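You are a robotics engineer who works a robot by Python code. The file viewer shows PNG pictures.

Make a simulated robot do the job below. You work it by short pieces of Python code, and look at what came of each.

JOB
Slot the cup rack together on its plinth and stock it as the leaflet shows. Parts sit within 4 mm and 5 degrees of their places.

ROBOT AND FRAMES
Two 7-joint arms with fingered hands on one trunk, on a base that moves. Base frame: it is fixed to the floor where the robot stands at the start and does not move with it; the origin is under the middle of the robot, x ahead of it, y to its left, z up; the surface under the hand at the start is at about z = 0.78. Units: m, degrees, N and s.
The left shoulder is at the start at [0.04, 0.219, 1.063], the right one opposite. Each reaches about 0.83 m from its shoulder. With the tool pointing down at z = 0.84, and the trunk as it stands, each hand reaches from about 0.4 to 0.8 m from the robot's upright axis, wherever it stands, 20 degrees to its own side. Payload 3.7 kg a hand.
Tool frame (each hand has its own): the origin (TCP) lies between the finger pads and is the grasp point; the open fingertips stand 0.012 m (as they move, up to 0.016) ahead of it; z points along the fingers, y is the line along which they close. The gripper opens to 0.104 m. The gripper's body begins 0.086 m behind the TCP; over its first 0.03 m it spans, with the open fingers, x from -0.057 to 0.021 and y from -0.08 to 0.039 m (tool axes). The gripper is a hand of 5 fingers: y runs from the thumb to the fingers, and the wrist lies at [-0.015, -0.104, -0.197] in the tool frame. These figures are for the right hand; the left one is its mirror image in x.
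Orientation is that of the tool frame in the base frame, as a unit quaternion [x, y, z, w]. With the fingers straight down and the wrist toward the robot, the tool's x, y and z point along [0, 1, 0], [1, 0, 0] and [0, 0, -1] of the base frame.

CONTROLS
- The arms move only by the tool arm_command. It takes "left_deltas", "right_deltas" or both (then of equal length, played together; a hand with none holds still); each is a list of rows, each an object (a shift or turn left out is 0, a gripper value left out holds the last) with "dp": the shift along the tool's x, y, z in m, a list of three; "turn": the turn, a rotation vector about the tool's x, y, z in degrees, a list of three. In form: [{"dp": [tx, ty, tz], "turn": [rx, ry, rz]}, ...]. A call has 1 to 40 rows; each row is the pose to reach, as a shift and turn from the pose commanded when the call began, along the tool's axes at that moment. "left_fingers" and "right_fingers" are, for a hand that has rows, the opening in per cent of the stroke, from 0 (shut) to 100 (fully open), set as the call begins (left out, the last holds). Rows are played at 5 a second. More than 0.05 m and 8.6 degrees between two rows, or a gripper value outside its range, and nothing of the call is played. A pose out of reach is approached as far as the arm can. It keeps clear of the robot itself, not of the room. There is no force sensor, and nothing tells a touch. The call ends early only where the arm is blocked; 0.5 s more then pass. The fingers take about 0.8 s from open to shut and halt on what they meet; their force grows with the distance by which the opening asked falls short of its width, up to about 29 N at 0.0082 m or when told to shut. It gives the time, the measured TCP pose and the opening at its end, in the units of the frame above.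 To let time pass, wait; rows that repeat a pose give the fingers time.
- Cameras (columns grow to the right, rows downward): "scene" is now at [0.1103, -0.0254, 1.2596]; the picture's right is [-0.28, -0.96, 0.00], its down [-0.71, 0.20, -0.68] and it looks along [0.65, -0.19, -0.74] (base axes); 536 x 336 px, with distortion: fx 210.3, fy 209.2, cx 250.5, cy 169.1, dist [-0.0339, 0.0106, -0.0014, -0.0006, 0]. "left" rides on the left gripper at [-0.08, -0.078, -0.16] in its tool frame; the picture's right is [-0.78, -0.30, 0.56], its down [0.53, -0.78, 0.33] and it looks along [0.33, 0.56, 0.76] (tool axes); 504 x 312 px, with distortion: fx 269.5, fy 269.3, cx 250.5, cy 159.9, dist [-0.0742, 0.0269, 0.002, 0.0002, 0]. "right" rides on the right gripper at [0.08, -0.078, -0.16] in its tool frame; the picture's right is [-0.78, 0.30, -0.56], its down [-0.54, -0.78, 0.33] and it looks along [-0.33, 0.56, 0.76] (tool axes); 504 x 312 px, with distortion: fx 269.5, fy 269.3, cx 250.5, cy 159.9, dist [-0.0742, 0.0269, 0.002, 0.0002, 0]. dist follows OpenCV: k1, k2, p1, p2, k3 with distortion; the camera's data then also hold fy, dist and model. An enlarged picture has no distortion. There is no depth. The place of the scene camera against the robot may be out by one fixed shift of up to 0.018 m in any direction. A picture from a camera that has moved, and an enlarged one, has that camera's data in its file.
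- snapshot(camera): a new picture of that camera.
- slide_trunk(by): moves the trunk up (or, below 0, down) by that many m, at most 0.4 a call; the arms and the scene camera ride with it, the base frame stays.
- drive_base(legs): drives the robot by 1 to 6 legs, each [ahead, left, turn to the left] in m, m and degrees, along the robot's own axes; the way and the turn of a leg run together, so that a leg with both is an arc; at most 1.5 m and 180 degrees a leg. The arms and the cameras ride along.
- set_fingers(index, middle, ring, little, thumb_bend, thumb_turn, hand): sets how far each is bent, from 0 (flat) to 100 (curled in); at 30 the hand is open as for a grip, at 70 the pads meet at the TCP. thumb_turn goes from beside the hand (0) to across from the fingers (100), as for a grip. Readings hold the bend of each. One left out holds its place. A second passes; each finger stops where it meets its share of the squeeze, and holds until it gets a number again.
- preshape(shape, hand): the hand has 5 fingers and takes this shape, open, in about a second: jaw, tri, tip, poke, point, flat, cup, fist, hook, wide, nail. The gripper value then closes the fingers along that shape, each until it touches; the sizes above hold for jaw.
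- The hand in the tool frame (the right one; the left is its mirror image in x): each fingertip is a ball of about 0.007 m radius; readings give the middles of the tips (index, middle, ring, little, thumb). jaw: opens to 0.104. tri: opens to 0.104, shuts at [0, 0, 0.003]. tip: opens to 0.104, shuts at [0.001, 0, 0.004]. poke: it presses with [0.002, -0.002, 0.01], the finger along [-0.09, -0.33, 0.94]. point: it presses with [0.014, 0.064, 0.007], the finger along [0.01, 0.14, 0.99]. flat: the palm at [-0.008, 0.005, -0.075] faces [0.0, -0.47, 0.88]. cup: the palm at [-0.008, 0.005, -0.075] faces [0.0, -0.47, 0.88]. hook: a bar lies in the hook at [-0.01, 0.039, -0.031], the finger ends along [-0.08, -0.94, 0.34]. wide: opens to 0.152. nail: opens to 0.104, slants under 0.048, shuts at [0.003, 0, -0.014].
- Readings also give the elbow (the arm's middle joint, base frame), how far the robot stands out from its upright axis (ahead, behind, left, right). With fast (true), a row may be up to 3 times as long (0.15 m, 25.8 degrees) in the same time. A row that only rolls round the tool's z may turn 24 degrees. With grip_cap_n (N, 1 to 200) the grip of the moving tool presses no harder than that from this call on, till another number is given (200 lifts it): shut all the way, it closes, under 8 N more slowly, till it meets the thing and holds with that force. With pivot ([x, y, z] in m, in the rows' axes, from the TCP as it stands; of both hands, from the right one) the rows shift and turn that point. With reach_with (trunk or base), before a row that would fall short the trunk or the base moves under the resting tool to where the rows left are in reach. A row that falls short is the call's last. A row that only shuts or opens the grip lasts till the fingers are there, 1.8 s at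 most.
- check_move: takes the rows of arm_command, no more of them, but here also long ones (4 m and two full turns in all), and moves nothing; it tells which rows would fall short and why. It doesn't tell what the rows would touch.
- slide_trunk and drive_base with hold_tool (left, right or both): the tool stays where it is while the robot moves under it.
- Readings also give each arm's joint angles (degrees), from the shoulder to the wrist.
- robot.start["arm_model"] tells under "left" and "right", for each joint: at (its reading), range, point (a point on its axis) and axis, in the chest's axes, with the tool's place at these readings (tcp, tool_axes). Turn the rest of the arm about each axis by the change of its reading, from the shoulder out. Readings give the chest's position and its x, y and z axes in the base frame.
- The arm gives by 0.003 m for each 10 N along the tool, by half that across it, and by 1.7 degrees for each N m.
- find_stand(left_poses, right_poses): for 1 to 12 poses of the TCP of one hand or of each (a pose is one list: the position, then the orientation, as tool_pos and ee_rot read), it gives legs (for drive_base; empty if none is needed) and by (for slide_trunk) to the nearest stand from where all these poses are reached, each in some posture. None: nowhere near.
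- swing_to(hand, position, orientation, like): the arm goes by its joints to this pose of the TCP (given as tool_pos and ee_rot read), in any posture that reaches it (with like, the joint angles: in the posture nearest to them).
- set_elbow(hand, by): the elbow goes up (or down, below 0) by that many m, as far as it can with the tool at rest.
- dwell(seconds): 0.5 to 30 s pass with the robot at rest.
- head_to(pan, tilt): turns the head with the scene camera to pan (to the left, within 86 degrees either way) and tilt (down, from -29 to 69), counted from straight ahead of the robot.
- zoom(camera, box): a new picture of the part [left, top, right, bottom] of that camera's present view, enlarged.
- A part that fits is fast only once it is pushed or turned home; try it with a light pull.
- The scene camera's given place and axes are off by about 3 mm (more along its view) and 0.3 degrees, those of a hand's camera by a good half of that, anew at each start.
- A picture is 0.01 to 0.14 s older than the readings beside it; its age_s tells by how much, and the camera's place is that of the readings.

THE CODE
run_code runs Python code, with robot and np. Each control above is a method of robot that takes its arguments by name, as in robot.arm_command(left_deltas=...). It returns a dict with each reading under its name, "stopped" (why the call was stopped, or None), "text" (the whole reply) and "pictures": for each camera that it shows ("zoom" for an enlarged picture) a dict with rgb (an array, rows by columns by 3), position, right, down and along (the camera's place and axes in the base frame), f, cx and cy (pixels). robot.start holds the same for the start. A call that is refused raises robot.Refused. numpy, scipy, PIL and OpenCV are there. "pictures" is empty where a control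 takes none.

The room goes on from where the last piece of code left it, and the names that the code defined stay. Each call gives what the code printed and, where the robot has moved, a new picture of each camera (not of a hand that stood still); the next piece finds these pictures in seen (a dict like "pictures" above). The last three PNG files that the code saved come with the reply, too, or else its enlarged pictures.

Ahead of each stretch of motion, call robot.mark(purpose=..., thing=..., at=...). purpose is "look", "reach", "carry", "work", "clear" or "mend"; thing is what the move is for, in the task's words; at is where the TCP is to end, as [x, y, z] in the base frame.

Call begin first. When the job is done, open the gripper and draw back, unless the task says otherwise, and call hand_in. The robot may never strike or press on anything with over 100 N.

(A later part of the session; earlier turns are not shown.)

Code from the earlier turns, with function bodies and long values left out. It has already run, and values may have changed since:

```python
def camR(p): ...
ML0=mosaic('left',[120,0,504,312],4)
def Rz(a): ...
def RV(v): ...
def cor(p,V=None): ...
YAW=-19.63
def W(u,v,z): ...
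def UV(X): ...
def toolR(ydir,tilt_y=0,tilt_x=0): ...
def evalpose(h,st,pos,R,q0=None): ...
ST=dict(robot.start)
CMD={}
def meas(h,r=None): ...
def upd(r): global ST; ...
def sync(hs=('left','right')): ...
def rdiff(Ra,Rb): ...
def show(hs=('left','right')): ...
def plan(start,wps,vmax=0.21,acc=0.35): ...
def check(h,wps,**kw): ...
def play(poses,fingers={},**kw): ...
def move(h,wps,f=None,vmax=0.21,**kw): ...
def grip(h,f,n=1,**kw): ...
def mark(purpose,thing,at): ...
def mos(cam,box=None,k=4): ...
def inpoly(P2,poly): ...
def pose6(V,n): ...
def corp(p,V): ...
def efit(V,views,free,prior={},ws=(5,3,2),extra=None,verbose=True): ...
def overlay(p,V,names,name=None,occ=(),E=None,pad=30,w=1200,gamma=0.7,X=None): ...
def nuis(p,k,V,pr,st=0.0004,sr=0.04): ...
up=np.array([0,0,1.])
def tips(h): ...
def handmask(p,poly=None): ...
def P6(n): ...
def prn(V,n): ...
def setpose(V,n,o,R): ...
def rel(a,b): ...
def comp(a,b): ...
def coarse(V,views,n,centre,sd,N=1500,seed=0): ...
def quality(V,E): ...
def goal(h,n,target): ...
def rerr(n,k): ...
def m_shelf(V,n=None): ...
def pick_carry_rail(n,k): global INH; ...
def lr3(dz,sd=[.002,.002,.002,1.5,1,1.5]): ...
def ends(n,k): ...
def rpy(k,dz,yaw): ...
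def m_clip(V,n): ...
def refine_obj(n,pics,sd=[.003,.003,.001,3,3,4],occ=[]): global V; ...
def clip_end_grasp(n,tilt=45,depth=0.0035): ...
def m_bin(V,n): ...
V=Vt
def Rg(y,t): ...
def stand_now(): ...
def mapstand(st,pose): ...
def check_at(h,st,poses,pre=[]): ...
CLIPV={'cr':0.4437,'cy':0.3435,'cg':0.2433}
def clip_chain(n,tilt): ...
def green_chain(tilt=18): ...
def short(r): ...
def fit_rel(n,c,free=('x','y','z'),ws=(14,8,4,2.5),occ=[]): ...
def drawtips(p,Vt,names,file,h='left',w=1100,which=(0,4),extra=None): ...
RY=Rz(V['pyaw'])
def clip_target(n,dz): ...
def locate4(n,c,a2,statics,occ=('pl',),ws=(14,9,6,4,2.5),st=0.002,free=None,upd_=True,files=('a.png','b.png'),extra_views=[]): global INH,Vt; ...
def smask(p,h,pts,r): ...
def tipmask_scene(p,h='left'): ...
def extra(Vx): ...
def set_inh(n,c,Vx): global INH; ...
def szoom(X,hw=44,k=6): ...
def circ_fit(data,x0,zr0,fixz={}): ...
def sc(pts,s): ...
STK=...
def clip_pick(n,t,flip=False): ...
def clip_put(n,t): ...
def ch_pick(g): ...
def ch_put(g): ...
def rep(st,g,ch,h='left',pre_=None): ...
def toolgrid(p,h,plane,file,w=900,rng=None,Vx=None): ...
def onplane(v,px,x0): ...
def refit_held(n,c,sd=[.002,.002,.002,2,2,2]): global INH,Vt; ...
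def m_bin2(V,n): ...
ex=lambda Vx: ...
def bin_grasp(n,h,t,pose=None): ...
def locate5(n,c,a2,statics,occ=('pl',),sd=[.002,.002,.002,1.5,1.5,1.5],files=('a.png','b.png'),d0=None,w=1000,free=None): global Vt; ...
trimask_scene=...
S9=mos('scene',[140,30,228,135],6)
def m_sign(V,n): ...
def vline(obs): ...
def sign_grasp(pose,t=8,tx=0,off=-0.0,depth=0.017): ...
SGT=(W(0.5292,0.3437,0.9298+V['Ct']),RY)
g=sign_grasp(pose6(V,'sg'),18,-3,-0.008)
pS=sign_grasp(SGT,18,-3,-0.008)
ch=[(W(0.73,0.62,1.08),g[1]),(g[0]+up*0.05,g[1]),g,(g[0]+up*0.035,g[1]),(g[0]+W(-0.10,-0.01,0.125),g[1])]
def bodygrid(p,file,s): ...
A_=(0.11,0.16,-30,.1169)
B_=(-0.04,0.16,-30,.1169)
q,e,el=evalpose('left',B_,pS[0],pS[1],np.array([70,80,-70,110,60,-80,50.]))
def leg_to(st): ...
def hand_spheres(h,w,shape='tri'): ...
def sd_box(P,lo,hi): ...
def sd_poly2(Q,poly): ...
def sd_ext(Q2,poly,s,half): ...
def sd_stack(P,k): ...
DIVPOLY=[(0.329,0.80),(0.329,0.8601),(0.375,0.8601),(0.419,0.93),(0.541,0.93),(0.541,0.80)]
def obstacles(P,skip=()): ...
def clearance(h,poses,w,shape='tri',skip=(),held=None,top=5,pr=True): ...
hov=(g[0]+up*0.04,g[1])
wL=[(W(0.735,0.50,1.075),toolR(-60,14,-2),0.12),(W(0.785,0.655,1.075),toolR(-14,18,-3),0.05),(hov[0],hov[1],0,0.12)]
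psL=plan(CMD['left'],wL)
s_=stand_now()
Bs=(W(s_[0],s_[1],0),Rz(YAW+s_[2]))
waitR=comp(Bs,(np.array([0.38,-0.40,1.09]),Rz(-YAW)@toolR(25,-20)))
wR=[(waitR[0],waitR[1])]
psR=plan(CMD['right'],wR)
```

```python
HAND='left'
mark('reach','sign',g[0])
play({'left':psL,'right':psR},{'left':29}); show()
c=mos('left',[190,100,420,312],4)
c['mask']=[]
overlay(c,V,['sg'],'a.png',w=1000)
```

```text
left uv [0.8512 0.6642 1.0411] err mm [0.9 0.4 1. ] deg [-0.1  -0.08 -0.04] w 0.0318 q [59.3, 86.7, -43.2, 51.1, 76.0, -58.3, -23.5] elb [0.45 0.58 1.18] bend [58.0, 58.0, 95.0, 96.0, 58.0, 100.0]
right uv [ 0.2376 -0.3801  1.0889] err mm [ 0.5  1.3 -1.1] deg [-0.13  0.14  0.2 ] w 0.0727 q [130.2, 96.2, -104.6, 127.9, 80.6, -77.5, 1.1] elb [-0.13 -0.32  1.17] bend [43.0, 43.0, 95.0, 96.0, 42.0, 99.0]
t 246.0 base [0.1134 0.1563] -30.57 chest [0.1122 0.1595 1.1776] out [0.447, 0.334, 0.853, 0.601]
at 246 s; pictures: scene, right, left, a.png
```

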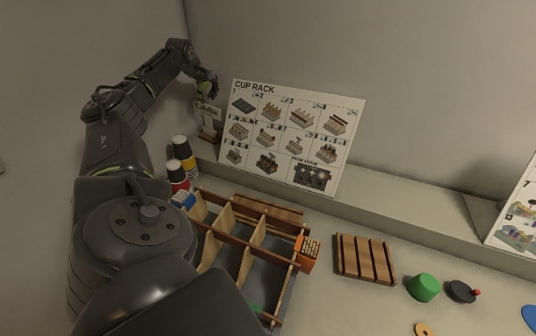

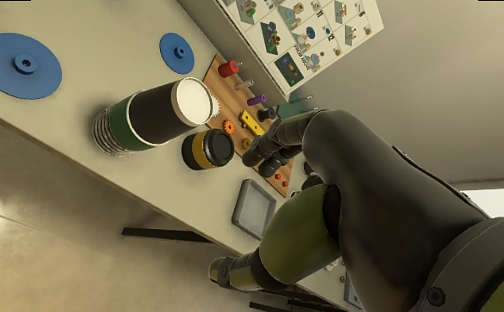

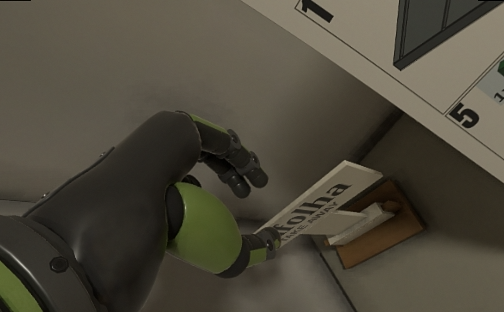

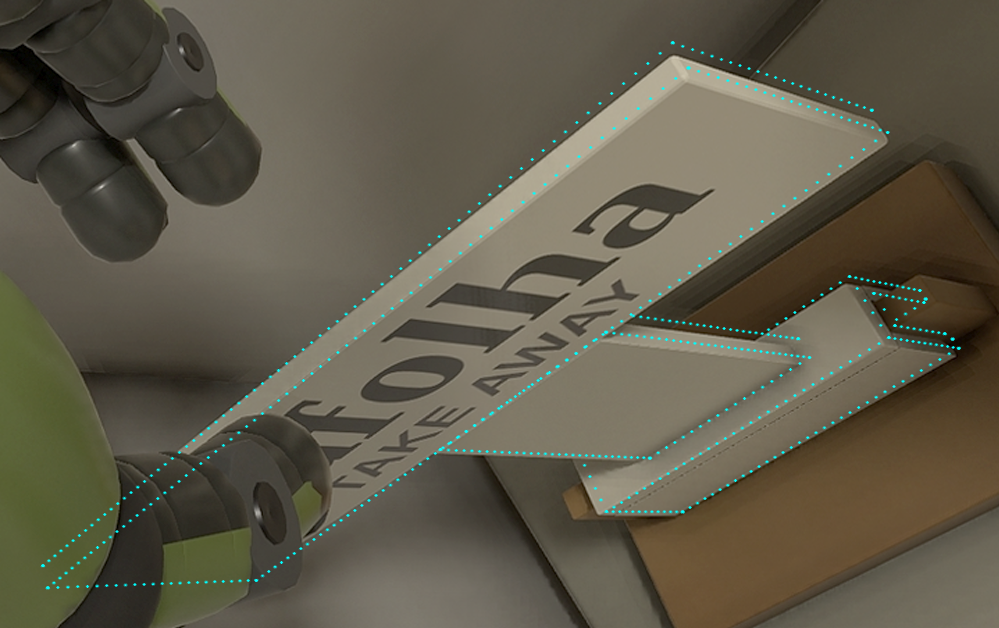

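```python
SIGNMASK=[(-50,215),(100,148),(165,108),(197,110),(236,128),(256,156),(270,176),(266,190),(250,200),(225,196),(243,232),(268,226),(282,236),(282,254),(240,277),(165,283),(150,330),(-50,330)]
handmask(c,SIGNMASK); L11=c
S11=mos('scene',[155,85,245,205],6)
Vt=dict(V); pr={}; f=[]
for p,k in [(S9,'S9'),(ML0,'ML0'),(L11,'L11'),(S11,'S11')]: f+=nuis(p,k,Vt,pr,0.0015,0.08)
f+=P6('sg')+['Gh','Gl','Gpw','Gz0','Gz1','Gw']; pr.update({'sgroll':(0,0.3),'sgpit':(0,1.5)})
Vt['Gt']=Vt['Gpt']=0.0042
Vt,E=efit(Vt,[(L11,['sg'],[])],['_L11tx','_L11ty','_L11tz'],{k:(0,0.003) for k in ['_L11tx','_L11ty','_L11tz']},ws=(12,8,4),verbose=False)
Vt,E=efit(Vt,[(p,['sg'],[]) for p in (S9,ML0,L11,S11)],f,pr,ws=(4,3,2,1.5),verbose=False); print(quality(Vt,E)); prn(Vt,'sg')
print({k:round(Vt[k],4) for k in ['Gh','Gl','Gt','Gpt','Gpw','Gz0','Gz1','Gw']})
for p in (S9,ML0,L11,S11): print((UV(corp(p,Vt)['position']-cor(p)['position'])*1000).round(1))
overlay(L11,Vt,['sg'],'a.png',w=1100); overlay(S11,Vt,['sg'],'b.png',w=600)
A=(cor(L11)['position'],camR(cor(L11))); B=(corp(L11,Vt)['position'],camR(corp(L11,Vt))); o,R=comp(A,rel(B,pose6(Vt,'sg')))
print('tips in sign frame',((tips('left')[[0,1,4]]-o)@R*1000).round(1))
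```

```text
[('scene', 'sg', 128, 0.95), ('left', 'sg', 135, 0.93), ('left', 'sg', 238, 0.87), ('scene', 'sg', 120, 0.94)]
sg [0.8522 0.6729 0.9018] yaw -10.85 roll 0.04 pit 0.04
{'Gh': np.float64(0.028), 'Gl': np.float64(0.0702), 'Gt': 0.0042, 'Gpt': 0.0042, 'Gpw': np.float64(0.0393), 'Gz0': np.float64(0.0625), 'Gz1': np.float64(0.112), 'Gw': np.float64(0.1491)}
[-0.2  0.   0.1]
[-0.1  0.2 -0. ]
[ 0.3 -0.9 -0.3]
[-0.1  0.7  0.2]
tips in sign frame [[ 23.5 -17.6 134. ]
 [ 23.    0.1 138.5]
 [-21.9  -8.8 134.6]]
at 246 s; pictures: a.png, b.png
```

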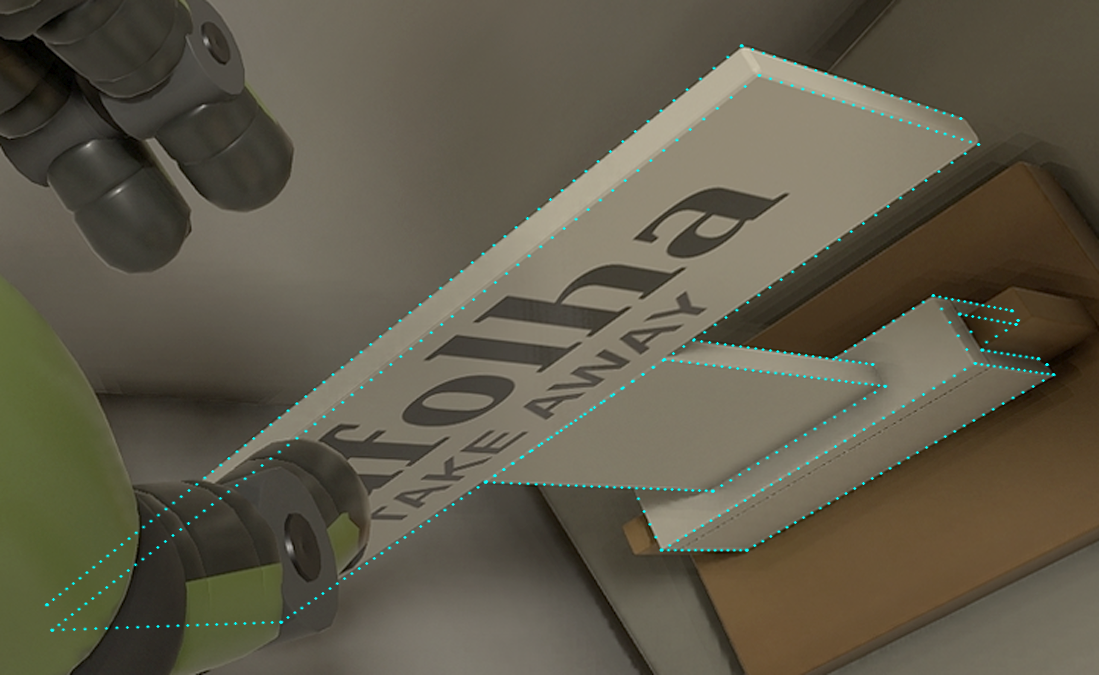

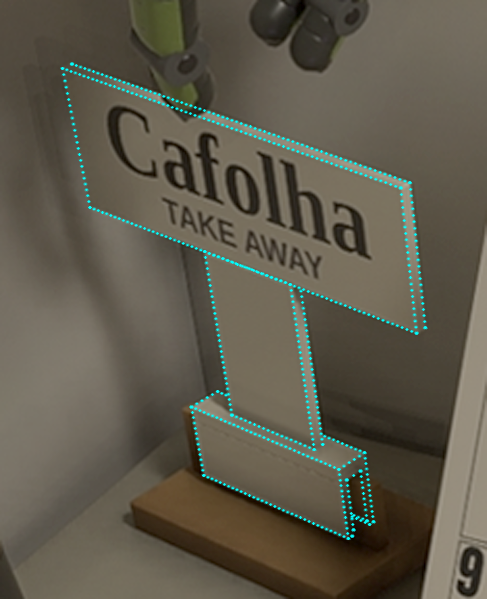

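```python
V.update({k:Vt[k] for k in P6('sg')+['Gh','Gl','Gt','Gpt','Gpw','Gz0','Gz1','Gw']}); setpose(V,'sg',o,R)
p,Rc=CMD['left']
move('left',[(p-up*0.043+R@np.array([-0.0018,0.001,0]),Rz(-0.6)@Rc,0,0.08)])
grip('left',0,grip_cap_n=15); show(['left']); print(np.array(ST['left_fingertips'])[[0,1,4]])
SIGNMASK2=[(-50,215),(100,148),(165,108),(197,110),(236,135),(262,175),(266,190),(250,200),(235,205),(245,222),(262,210),(278,222),(276,245),(240,270),(165,283),(150,330),(-50,330)]
c=handmask(mos('left',[190,90,420,290],4),SIGNMASK2); a2=szoom(pose6(V,'sg')[0]+up*0.04); a2=trimask_scene(a2,'left')
Vt=dict(V); pr={}; f=nuis(a2,'t1',Vt,pr,0.0015,0.08)
Vt=coarse(Vt,[(c,['sg'],[])],'sg',o,[.002,.002,.001,1.5,1.5,2])
Vt,E=efit(Vt,[(c,['sg'],[]),(a2,['sg'],[])],f+P6('sg'),pr,ws=(6,4,2.5),verbose=False); print(quality(Vt,E)); prn(V,'sg'); prn(Vt,'sg')
overlay(c,Vt,['sg'],'a.png',w=1000); overlay(a2,Vt,['sg'],'b.png',w=600)
o,R=pose6(Vt,'sg'); print('tips in sign frame',((tips('left')[[0,1,4]]-o)@R*1000).round(1))
```

```text
left uv [0.8502 0.6644 0.9979] err mm [ 1.4 -0.6  0.8] deg [-0.18  0.24  0.03] w 0.0 q [51.8, 88.3, -47.7, 51.8, 84.1, -49.6, -23.0] elb [0.44 0.59 1.18] bend [70.0, 71.0, 98.0, 100.0, 68.0, 100.0]
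t 249.4 base [0.1134 0.1563] -30.57 chest [0.1123 0.1595 1.1776] out [0.447, 0.334, 0.851, 0.601]
[[-0.0089  0.0043  0.0051]
 [ 0.0093  0.0049  0.0041]
 [ 0.0005 -0.0099  0.0016]]
[('left', 'sg', 238, 0.82), ('scene', 'sg', 99, 0.92)]
sg [0.8519 0.674  0.9021] yaw -10.84 roll 0.06 pit 0.04
sg [0.8513 0.6733 0.9024] yaw -10.72 roll 0.02 pit -0.94
tips in sign frame [[  6.5 -15.9  88. ]
 [  7.2   1.1  94.5]
 [ -7.7  -7.8  93.8]]
at 249 s; pictures: scene, left, a.png, b.png
```

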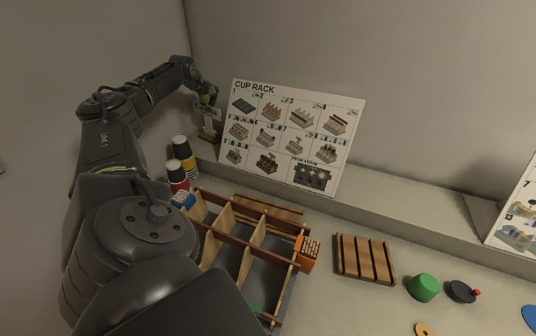

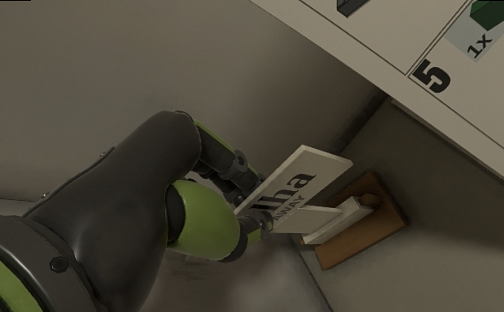

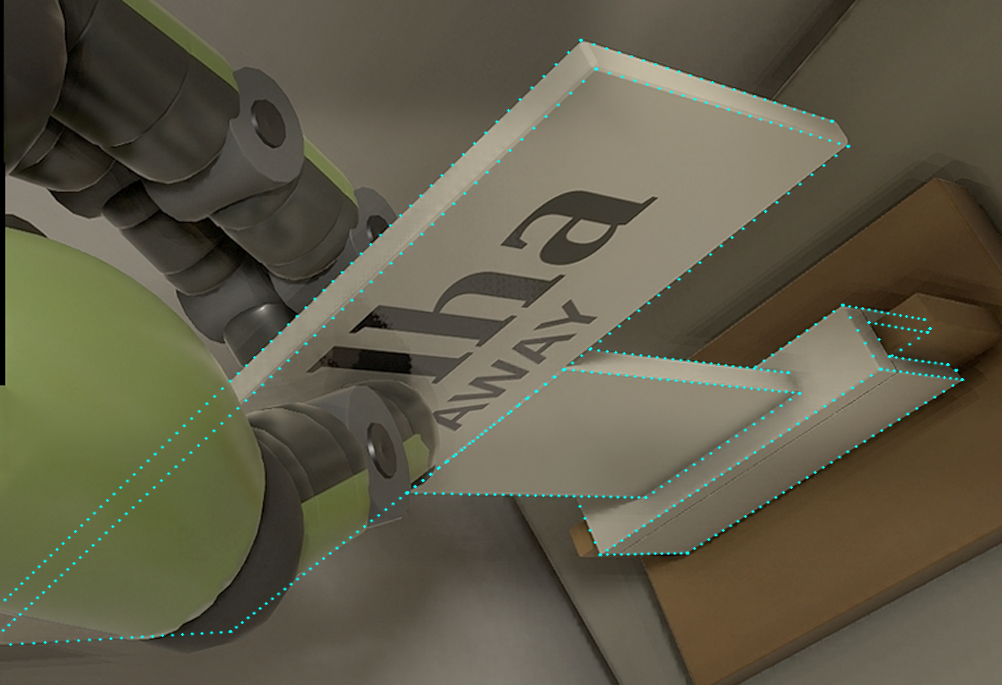

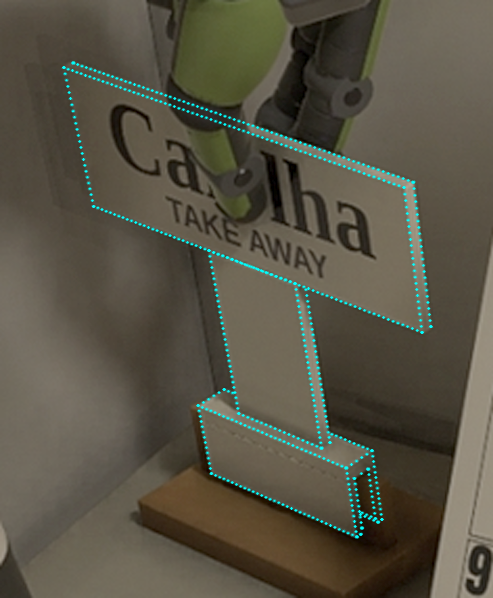

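```python
setpose(V,'sg',o,R); INH=rel(meas('left'),(o,R)); p,Rc=CMD['left']
mark('carry','sign',p+up*0.04)
move('left',[(p+up*0.04,None,0,0.06)]); show(['left'])
setpose(V,'sg',*comp(meas('left'),INH))
c=handmask(mos('left',[190,90,440,290],4),SIGNMASK2); a2=szoom(pose6(V,'sg')[0]+up*0.02); a2=trimask_scene(a2,'left')
Vt=dict(V); pr={}; f=nuis(a2,'t1',Vt,pr,0.0015,0.08)
Vt=coarse(Vt,[(c,['sg'],[])],'sg',meas('left')[0],[.001,.001,.001,2,3,2])
Vt,E=efit(Vt,[(c,['sg'],[]),(a2,['sg'],[])],f+P6('sg'),pr,ws=(6,4,2.5),verbose=False); print(quality(Vt,E)); prn(V,'sg'); prn(Vt,'sg')
overlay(c,Vt,['sg'],'a.png',w=900,pad=150); overlay(a2,Vt,['sg'],'b.png',w=700,pad=80)
```

```text
left uv [0.8482 0.6653 1.037 ] err mm [-0.6  0.2 -0.1] deg [-0.18  0.24  0.03] w 0.0 q [57.6, 87.3, -42.7, 51.1, 77.8, -57.6, -24.4] elb [0.45 0.58 1.17] bend [70.0, 71.0, 100.0, 100.0, 68.0, 100.0]
t 250.8 base [0.1134 0.1563] -30.57 chest [0.1123 0.1595 1.1776] out [0.447, 0.334, 0.85, 0.601]
[('left', 'sg', 244, 0.76), ('scene', 'sg', 110, 0.93)]
sg [0.8493 0.6742 0.9415] yaw -10.72 roll 0.02 pit -0.94
sg [0.8465 0.6768 0.9413] yaw -10.3 roll 1.05 pit 1.2
at 251 s; pictures: scene, left, a.png, b.png
```

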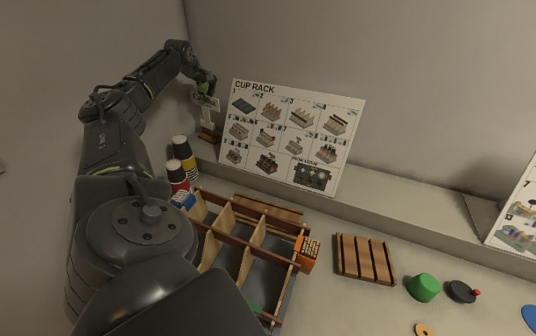

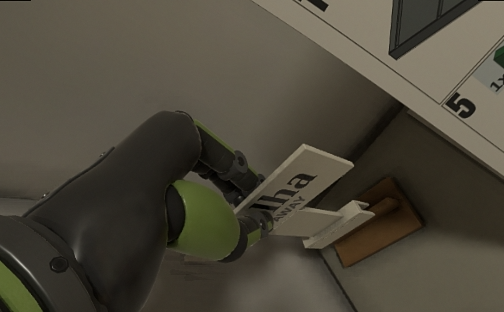

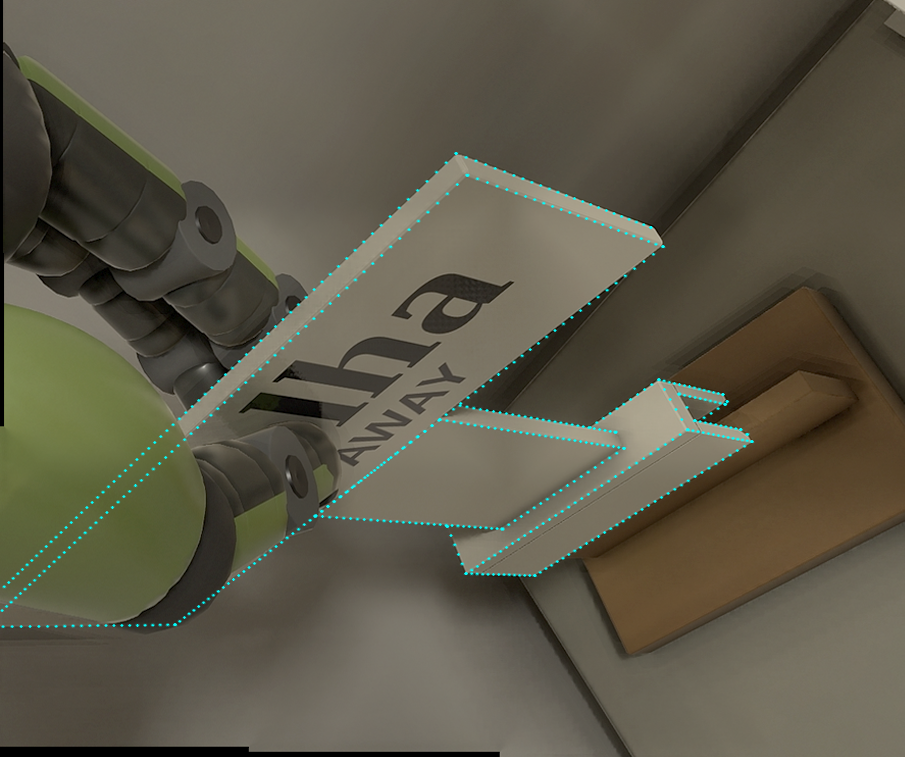

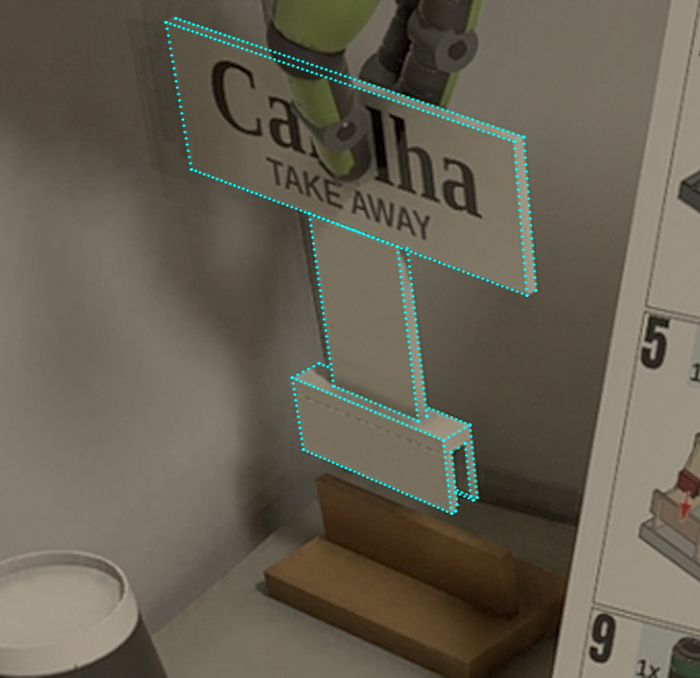

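```python
o,R=pose6(Vt,'sg'); setpose(V,'sg',o,R); INH=rel(meas('left'),(o,R)); p,Rc=CMD['left']
def held_pts(L,r): return np.c_[np.array(L)@INH[1].T+INH[0],np.full(len(L),r)]
held=np.r_[held_pts([(0,y,z) for y in np.linspace(-.072,.072,7) for z in (.065,.11)],0.003),held_pts([(0,y,-0.021) for y in np.linspace(-.029,.029,5)],0.0075)]
gs=goal('left','sg',(SGT[0]+W(0.15,0,0.065),SGT[1]))
wps=[(p+W(-0.085,-0.018,0.088),None,0.06,0.16),(W(0.705,0.55,1.125),gs[1],0.06),(gs[0],gs[1])]
ps=plan(CMD['left'],wps); clearance('left',[CMD['left']]+ps,0.004,skip=('sg',),held=held); r=check('left',wps)
s0=stand_now(); B_=(s0[0]-0.15,s0[1],s0[2],s0[3]); print(leg_to(B_))
pS=goal('left','sg',SGT); print(short(check_at('left',B_,[(pS[0]+up*0.065,pS[1]),pS])))
```

```text
[(17.9, 'lwall', 'row 0.0', 'held'), (40.2, 'bwall', 'row 0.0', (10, 34, -38)), (40.5, 'leaflet', 'row 2.3', 'held'), (50.1, 'yc', 'row 6.7', 'held'), (53.9, 'shelf', 'row 0.0', 'held')]
15 every row is in reach
left fingertips at the last pose, as now bent (base frame): [[0.756, 0.077, 1.09], [0.761, 0.093, 1.096], [0.746, 0.093, 1.165], [0.749, 0.103, 1.174], [0.745, 0.09, 1.093]]
[-0.12915126636976895, -0.07628859937818351, 0.0]
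OK
at 251 s; pictures: scene
```

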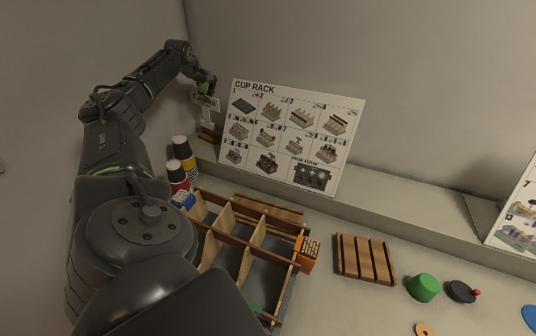

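```python
mark('carry','sign',pS[0]); move('left',wps); show(['left'])
r=upd(robot.drive_base(legs=[leg_to(B_)])); sync(); show()
setpose(V,'sg',*comp(meas('left'),INH))
c=handmask(mos('left',[190,60,470,312],4),SIGNMASK2); a2=szoom(W(0.529,0.344,0.97)); a2=trimask_scene(a2,'left')
overlay(c,V,['sg','r3','r2','d2','d3'],'a.png',w=1000); overlay(a2,V,['sg','r3','r2','d2','d3'],'b.png',w=900)
```

```text
left uv [0.6814 0.3342 1.0975] err mm [-0.1  0.   0.9] deg [-0.17 -0.13 -0.08] w 0.0 q [57.0, 72.7, -29.0, 124.0, 49.0, -115.0, 48.4] elb [0.49 0.54 1.14] bend [70.0, 71.0, 100.0, 100.0, 68.0, 100.0]
t 254.2 base [0.1134 0.1563] -30.57 chest [0.1123 0.1576 1.1789] out [0.452, 0.333, 0.595, 0.603]
left uv [0.5304 0.3309 1.0982] err mm [0. 0. 0.] deg [0. 0. 0.] w 0.0 q [57.0, 72.6, -29.1, 123.9, 49.0, -115.2, 48.3] elb [0.35 0.53 1.14] bend [71.0, 71.0, 100.0, 100.0, 68.0, 100.0]
right uv [ 0.0863 -0.384   1.0888] err mm [0. 0. 0.] deg [0. 0. 0.] w 0.0727 q [132.0, 96.5, -106.5, 127.9, 80.3, -77.4, 1.0] elb [-0.28 -0.32  1.16] bend [43.0, 43.0, 95.0, 96.0, 42.0, 99.0]
t 256.0 base [-0.0357  0.1559] -30.47 chest [-0.037   0.1581  1.1781] out [0.451, 0.334, 0.594, 0.603]
at 256 s; pictures: scene, right, left, a.png, b.png
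```

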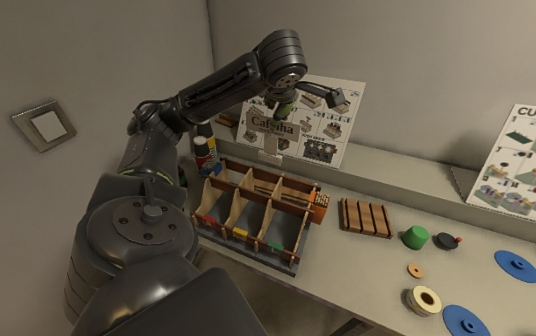

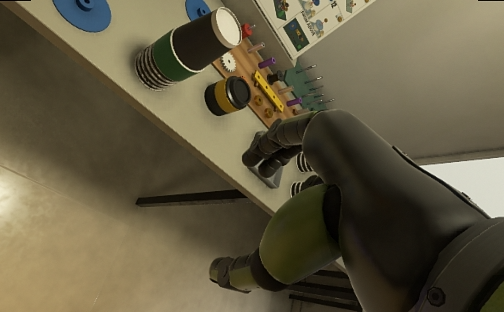

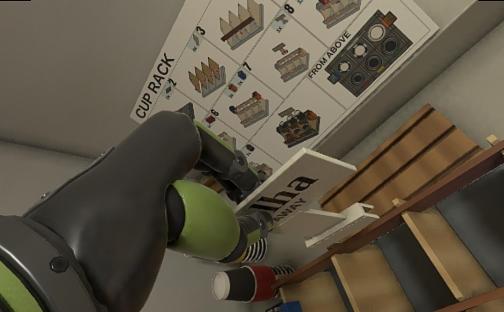

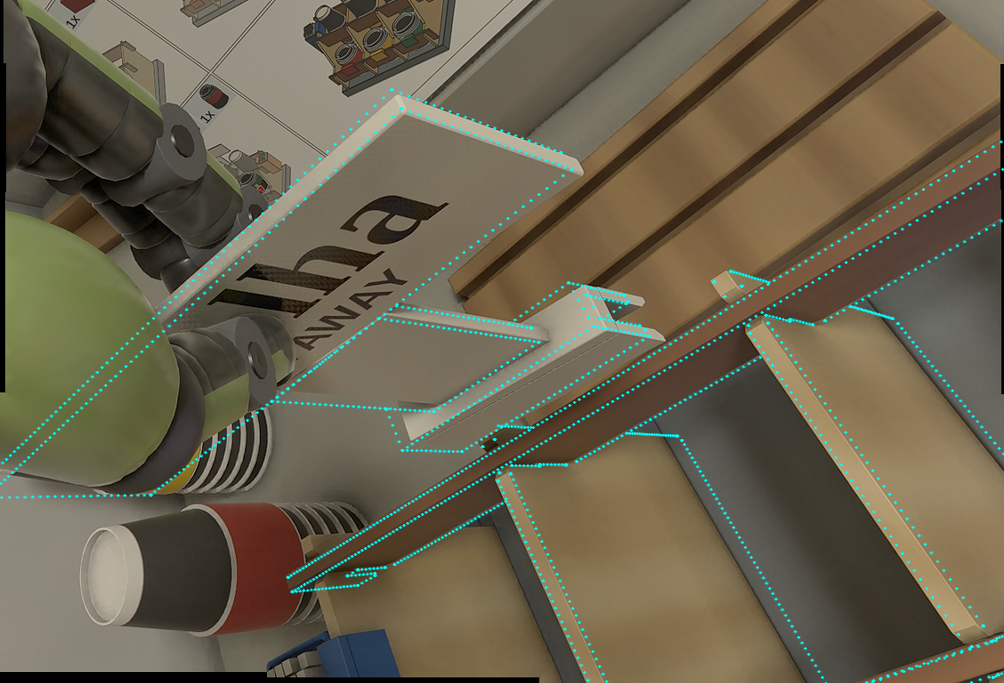

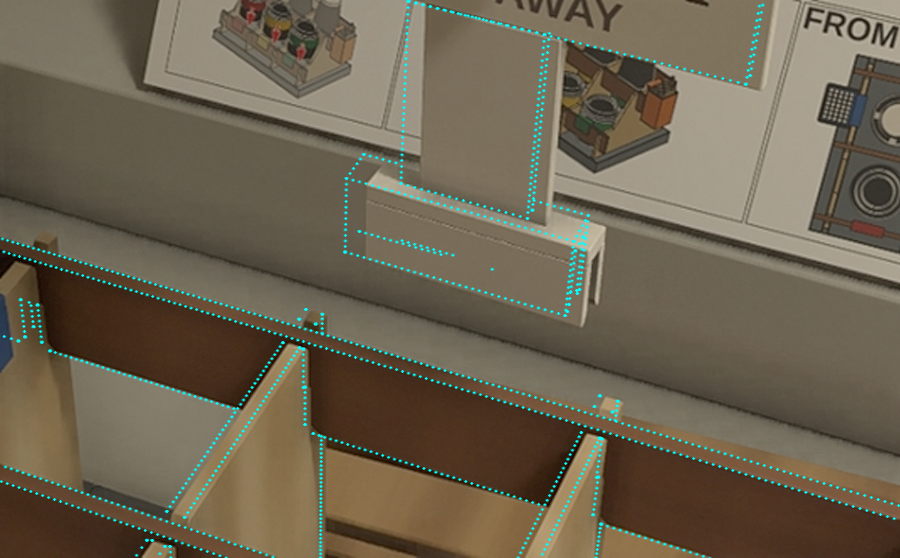

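```python
o,R=pose6(V,'sg'); tcp=meas('left')[0]; Rr=RV(W(-2.7,0,0)); setpose(V,'sg',tcp+Rr@(o-tcp),Rr@R)
locate5('sg',c,a2,['r3','r2','d2','d3'],sd=[.002,.002,.001,1.5,1.5,1.5])
o,R=pose6(Vt,'sg'); print('foot bottom',UV(o+R@[0,0,-V['Gh']]),'rail',UV(pose6(Vt,'r3')[0]))
```

```text
[('left', 'sg', 234, 0.82), ('left', 'r3', 124, 0.94), ('left', 'r2', 14, 0.71), ('left', 'd2', 63, 0.97), ('left', 'd3', 97, 0.94), ('scene', 'sg', 119, 0.91), ('scene', 'r3', 89, 0.93), ('scene', 'r2', 11, 1.0), ('scene', 'd2', 38, 1.0), ('scene', 'd3', 23, 0.96)]
left shift [-0.8 -0.9  0.4] [-0.04  0.03  0.04]
scene shift [-0.3  1.2  0.2] [ 0.03 -0.    0.04]
sg [0.5274 0.336  1.0023] yaw -3.53 roll -1.11 pit 1.09
foot bottom [0.5268 0.3355 0.9743] rail [0.5292 0.3437 0.9298]
at 256 s; pictures: a.png, b.png
```

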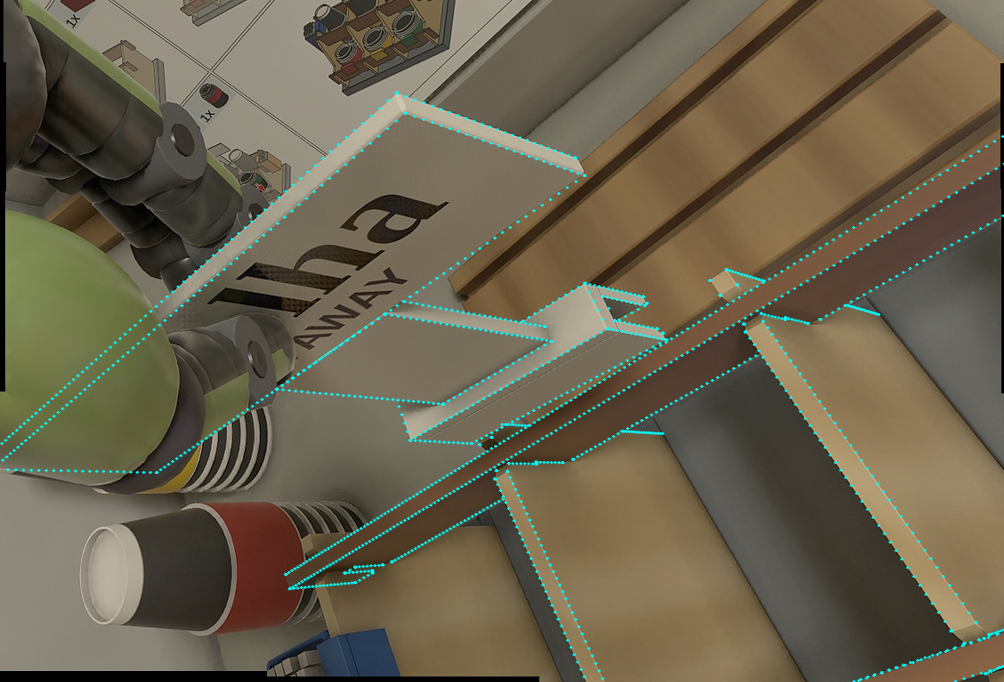

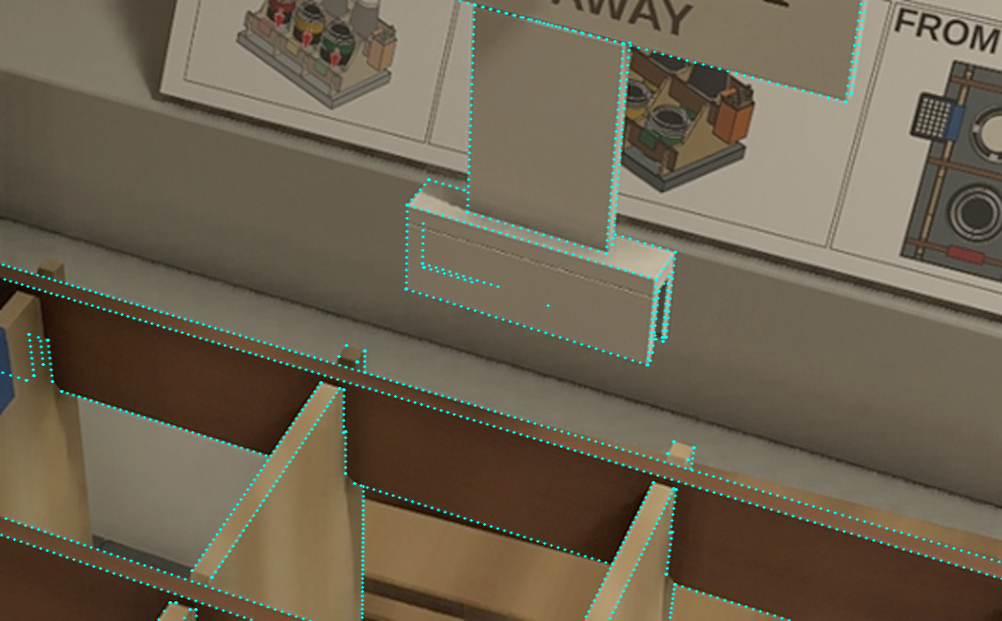

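```python
g1=goal('left','sg',(W(0.5292,0.3441,0.9628),RY))
r=check('left',[(g1[0]+up*0.012,g1[1],0.01),(g1[0],g1[1],0,0.06),(g1[0]-up*0.028,g1[1])])
if 'every row' in r['text']:
    mark('carry','sign',g1[0]-up*0.027); move('left',[(g1[0]+up*0.012,g1[1],0.01),(g1[0],g1[1],0,0.06)]); show(['left'])
    setpose(V,'sg',*comp(meas('left'),INH)); I0=INH
    c=handmask(mos('left',[230,120,470,312],4),SIGNMASK2); a2=trimask_scene(szoom(W(0.529,0.344,0.955)),'left')
    locate5('sg',c,a2,['r3','d2','d3'],sd=[.001,.001,.001,1,1,1],d0=(-0.8,-0.9,0.4)); print('in-hand',((INH[0]-I0[0])*1e3).round(1),rdiff(INH[1],I0[1]).round(1))
    o,R=pose6(Vt,'sg'); print('foot bottom',UV(o+R@[0,0,-V['Gh']]),'rail',UV(pose6(Vt,'r3')[0]))
```

```text
6 every row is in reach
left fingertips at the last pose, as now bent (base frame): [[0.617, 0.132, 1.023], [0.622, 0.146, 1.028], [0.607, 0.146, 1.098], [0.607, 0.157, 1.106], [0.606, 0.144, 1.025]]
left uv [0.5327 0.3369 1.0572] err mm [ 2.  -0.4 -1.4] deg [-0.06 -0.2  -0.15] w 0.0 q [52.9, 76.3, -34.9, 126.4, 45.7, -110.4, 56.1] elb [0.33 0.55 1.14] bend [70.0, 71.0, 100.0, 100.0, 68.0, 100.0]
t 257.6 base [-0.0357  0.1559] -30.47 chest [-0.0357  0.1579  1.1766] out [0.45, 0.335, 0.598, 0.603]
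[('left', 'sg', 242, 0.82), ('left', 'r3', 110, 0.87), ('left', 'd2', 56, 0.95), ('left', 'd3', 88, 0.94), ('scene', 'sg', 137, 0.83), ('scene', 'r3', 91, 0.9), ('scene', 'd2', 53, 0.96), ('scene', 'd3', 29, 0.97)]
left shift [-0.2 -0.3  0.1] [0.05 0.06 0.  ]
scene shift [-0.1  1.4 -0.3] [ 0.02 -0.01  0.04]
sg [0.5315 0.3445 0.9616] yaw 2.69 roll 0.25 pit -0.74
in-hand [ 0.2 -0.4 -0.4] [ 0.3  0.5 -2.8]
foot bottom [0.5318 0.3446 0.9336] rail [0.5292 0.3437 0.9298]
at 258 s; pictures: scene, left, a.png, b.png
```

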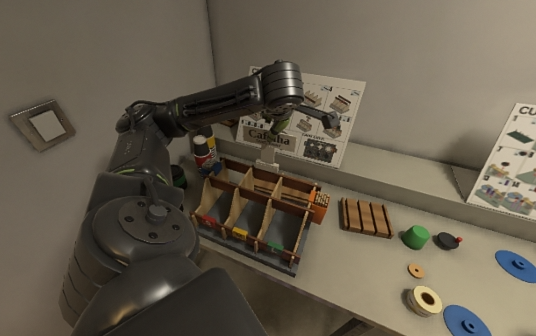

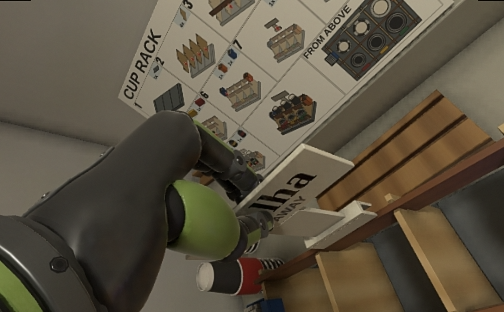

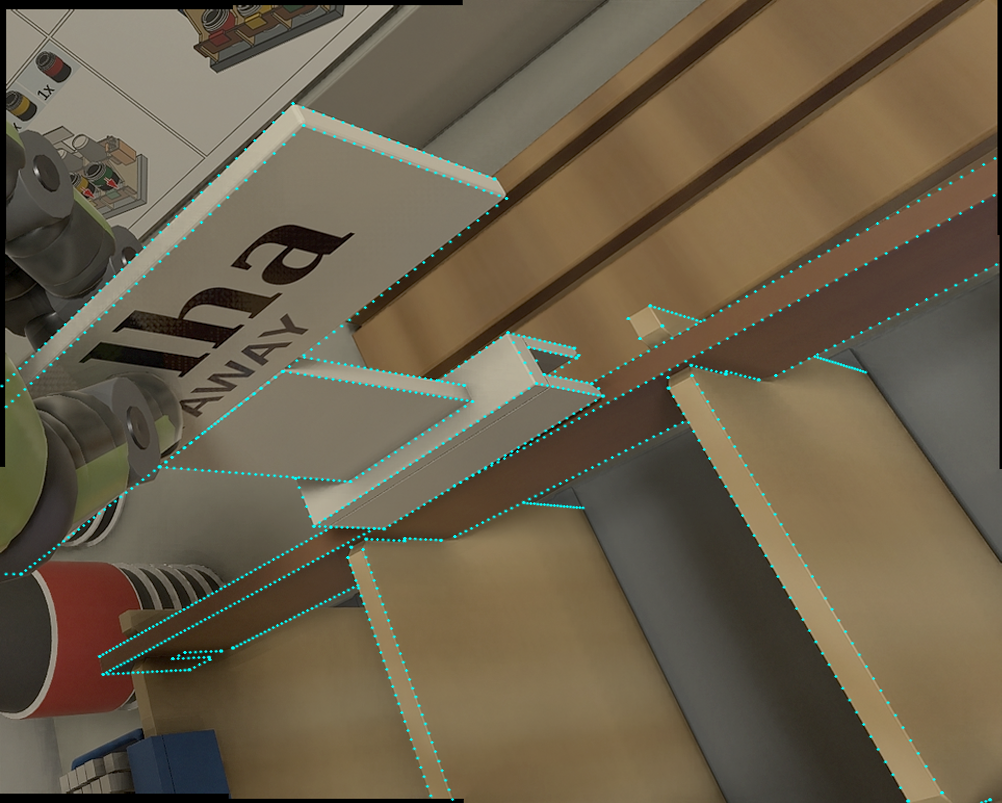

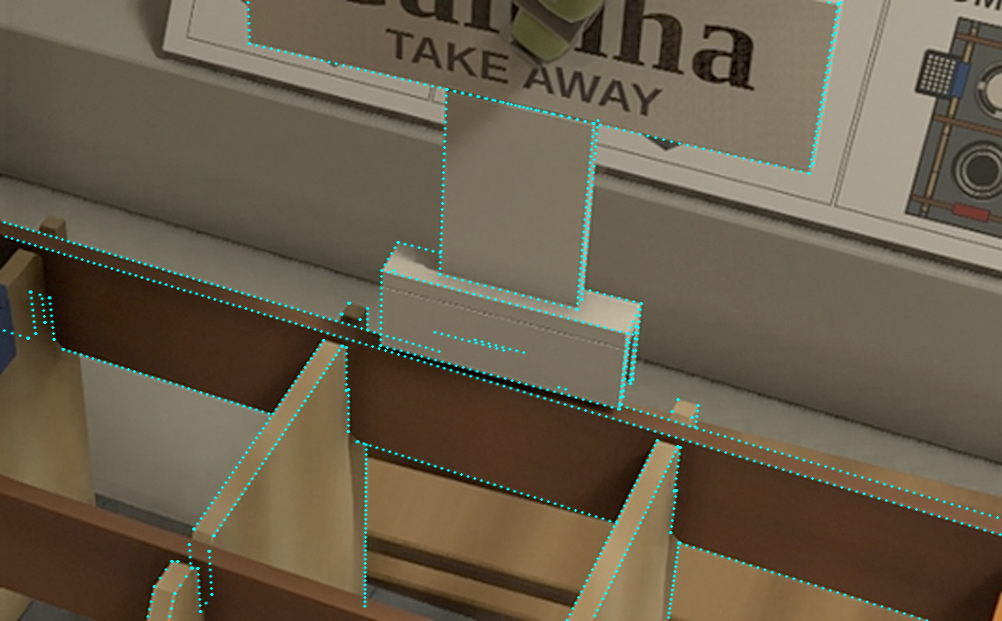

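```python
o,R=pose6(V,'sg'); setpose(V,'sg',o,Rz(-0.5)@R)
g1=goal('left','sg',(W(0.5292,0.3439,0.9602),RY))
move('left',[(g1[0],g1[1],0,0.03)]); show(['left'])
setpose(V,'sg',*comp(meas('left'),INH)); I0=INH
c=handmask(mos('left',[230,120,470,312],4),SIGNMASK2); a2=trimask_scene(szoom(W(0.529,0.344,0.955)),'left')
locate5('sg',c,a2,['r3','d2','d3'],sd=[.001,.001,.001,1,1,1.5],d0=(-0.4,-0.5,0.2),files=('a.png',)); print('in-hand',((INH[0]-I0[0])*1e3).round(1),rdiff(INH[1],I0[1]).round(1))
o,R=pose6(Vt,'sg'); print('foot ends',UV(o+R@[0,-.035,-V['Gh']]),UV(o+R@[0,.035,-V['Gh']]),'rail',UV(pose6(Vt,'r3')[0]))
```

```text
left uv [0.5299 0.3383 1.056 ] err mm [ 0.6  1.2 -1.3] deg [-0.11  0.06 -0.01] w 0.0 q [52.0, 77.9, -34.2, 126.6, 47.9, -107.9, 55.0] elb [0.33 0.56 1.14] bend [70.0, 71.0, 100.0, 100.0, 68.0, 100.0]
t 258.6 base [-0.0357  0.1559] -30.47 chest [-0.0358  0.1579  1.1766] out [0.448, 0.335, 0.6, 0.603]
[('left', 'sg', 240, 0.84), ('left', 'r3', 110, 0.89), ('left', 'd2', 59, 0.95), ('left', 'd3', 101, 0.91), ('scene', 'sg', 140, 0.86), ('scene', 'r3', 85, 0.89), ('scene', 'd2', 53, 0.87), ('scene', 'd3', 29, 0.97)]
left shift [-0.1 -0.1  0.9] [ 0.    0.05 -0.03]
scene shift [-0.1  1.1 -0.2] [ 0.04 -0.01  0.05]
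sg [0.528  0.3445 0.9603] yaw 0.64 roll -0.1 pit 0.23
in-hand [-1.1  0.4  0.6] [-0. -0.  0.]
foot ends [0.5283 0.3095 0.9323] [0.5275 0.3795 0.9322] rail [0.5292 0.3437 0.9298]
at 259 s; pictures: scene, a.png
```

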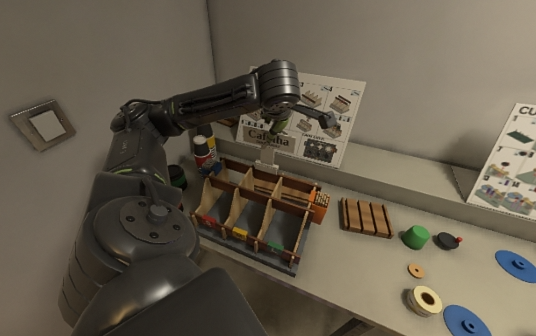

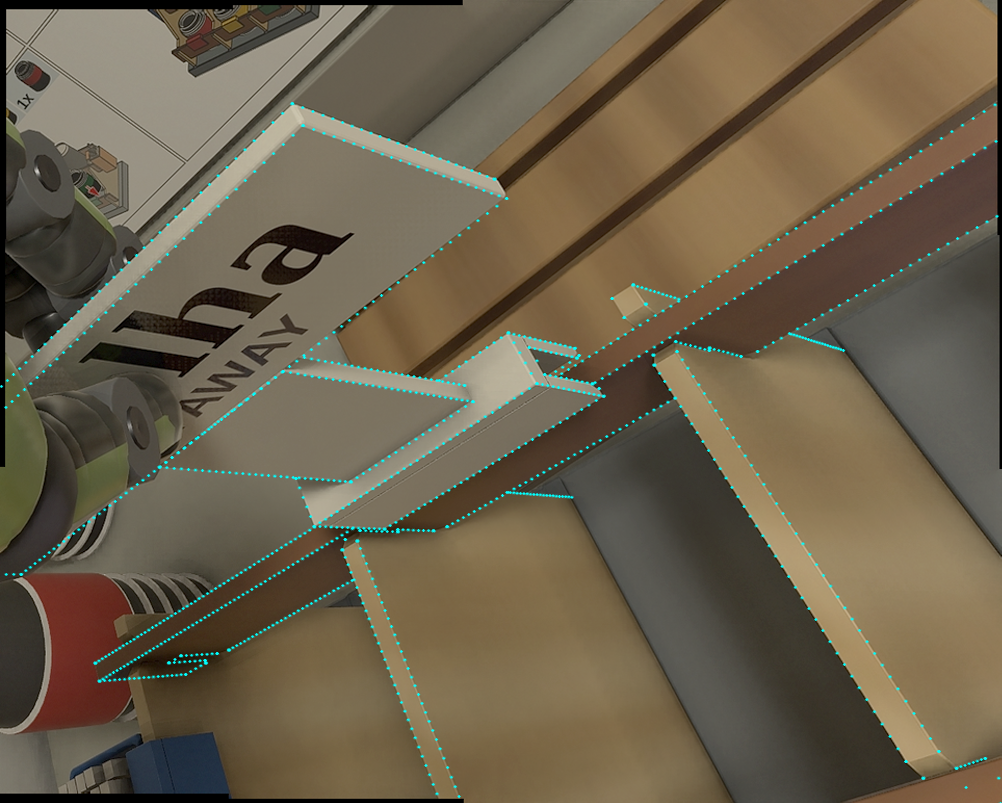

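```python
o,R=pose6(V,'sg')
g1=goal('left','sg',(W(0.5291,0.3439,0.9597),RV(rdiff(R,RY)*0.3)@RY)); g2=goal('left','sg',(W(0.5291,0.3438,0.9362),RY))
move('left',[(g1[0],g1[1],0,0.02),(g2[0],g2[1],0,0.025)]); show(['left'])
setpose(V,'sg',*comp(meas('left'),INH)); I0=INH
c=handmask(mos('left',[230,120,470,312],4),SIGNMASK2); a2=trimask_scene(szoom(W(0.529,0.344,0.945)),'left')
locate5('sg',c,a2,['r3','d2','d3'],sd=[.001,.001,.002,1,1,1.5],d0=(-0.4,-0.5,0.2)); print('in-hand',((INH[0]-I0[0])*1e3).round(1),rdiff(INH[1],I0[1]).round(1))
```

```text
left uv [0.5321 0.3357 1.0329] err mm [ 2.2 -0.5 -0.3] deg [-0.07 -0.26 -0.03] w 0.0 q [48.1, 79.1, -35.8, 127.7, 45.4, -103.9, 57.6] elb [0.32 0.56 1.14] bend [70.0, 71.0, 100.0, 100.0, 68.0, 100.0]
t 260.1 base [-0.0357  0.1559] -30.47 chest [-0.0358  0.1579  1.1766] out [0.449, 0.335, 0.601, 0.603]
[('left', 'sg', 234, 0.84), ('left', 'r3', 106, 0.9), ('left', 'd2', 65, 0.95), ('left', 'd3', 98, 0.95), ('scene', 'sg', 134, 0.8), ('scene', 'r3', 87, 0.9), ('scene', 'd2', 56, 0.93), ('scene', 'd3', 34, 0.97)]
left shift [-0.8 -1.7  1.1] [-0.02  0.04 -0.  ]
scene shift [ 0.2  1.4 -0.5] [ 0.03 -0.01  0.03]
sg [0.5293 0.343  0.9364] yaw 0.73 roll -0.35 pit 0.18
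in-hand [ 2.1 -1.4  1.6] [ 0.7 -0.3 -0.5]
at 260 s; pictures: scene, left, a.png, b.png
```

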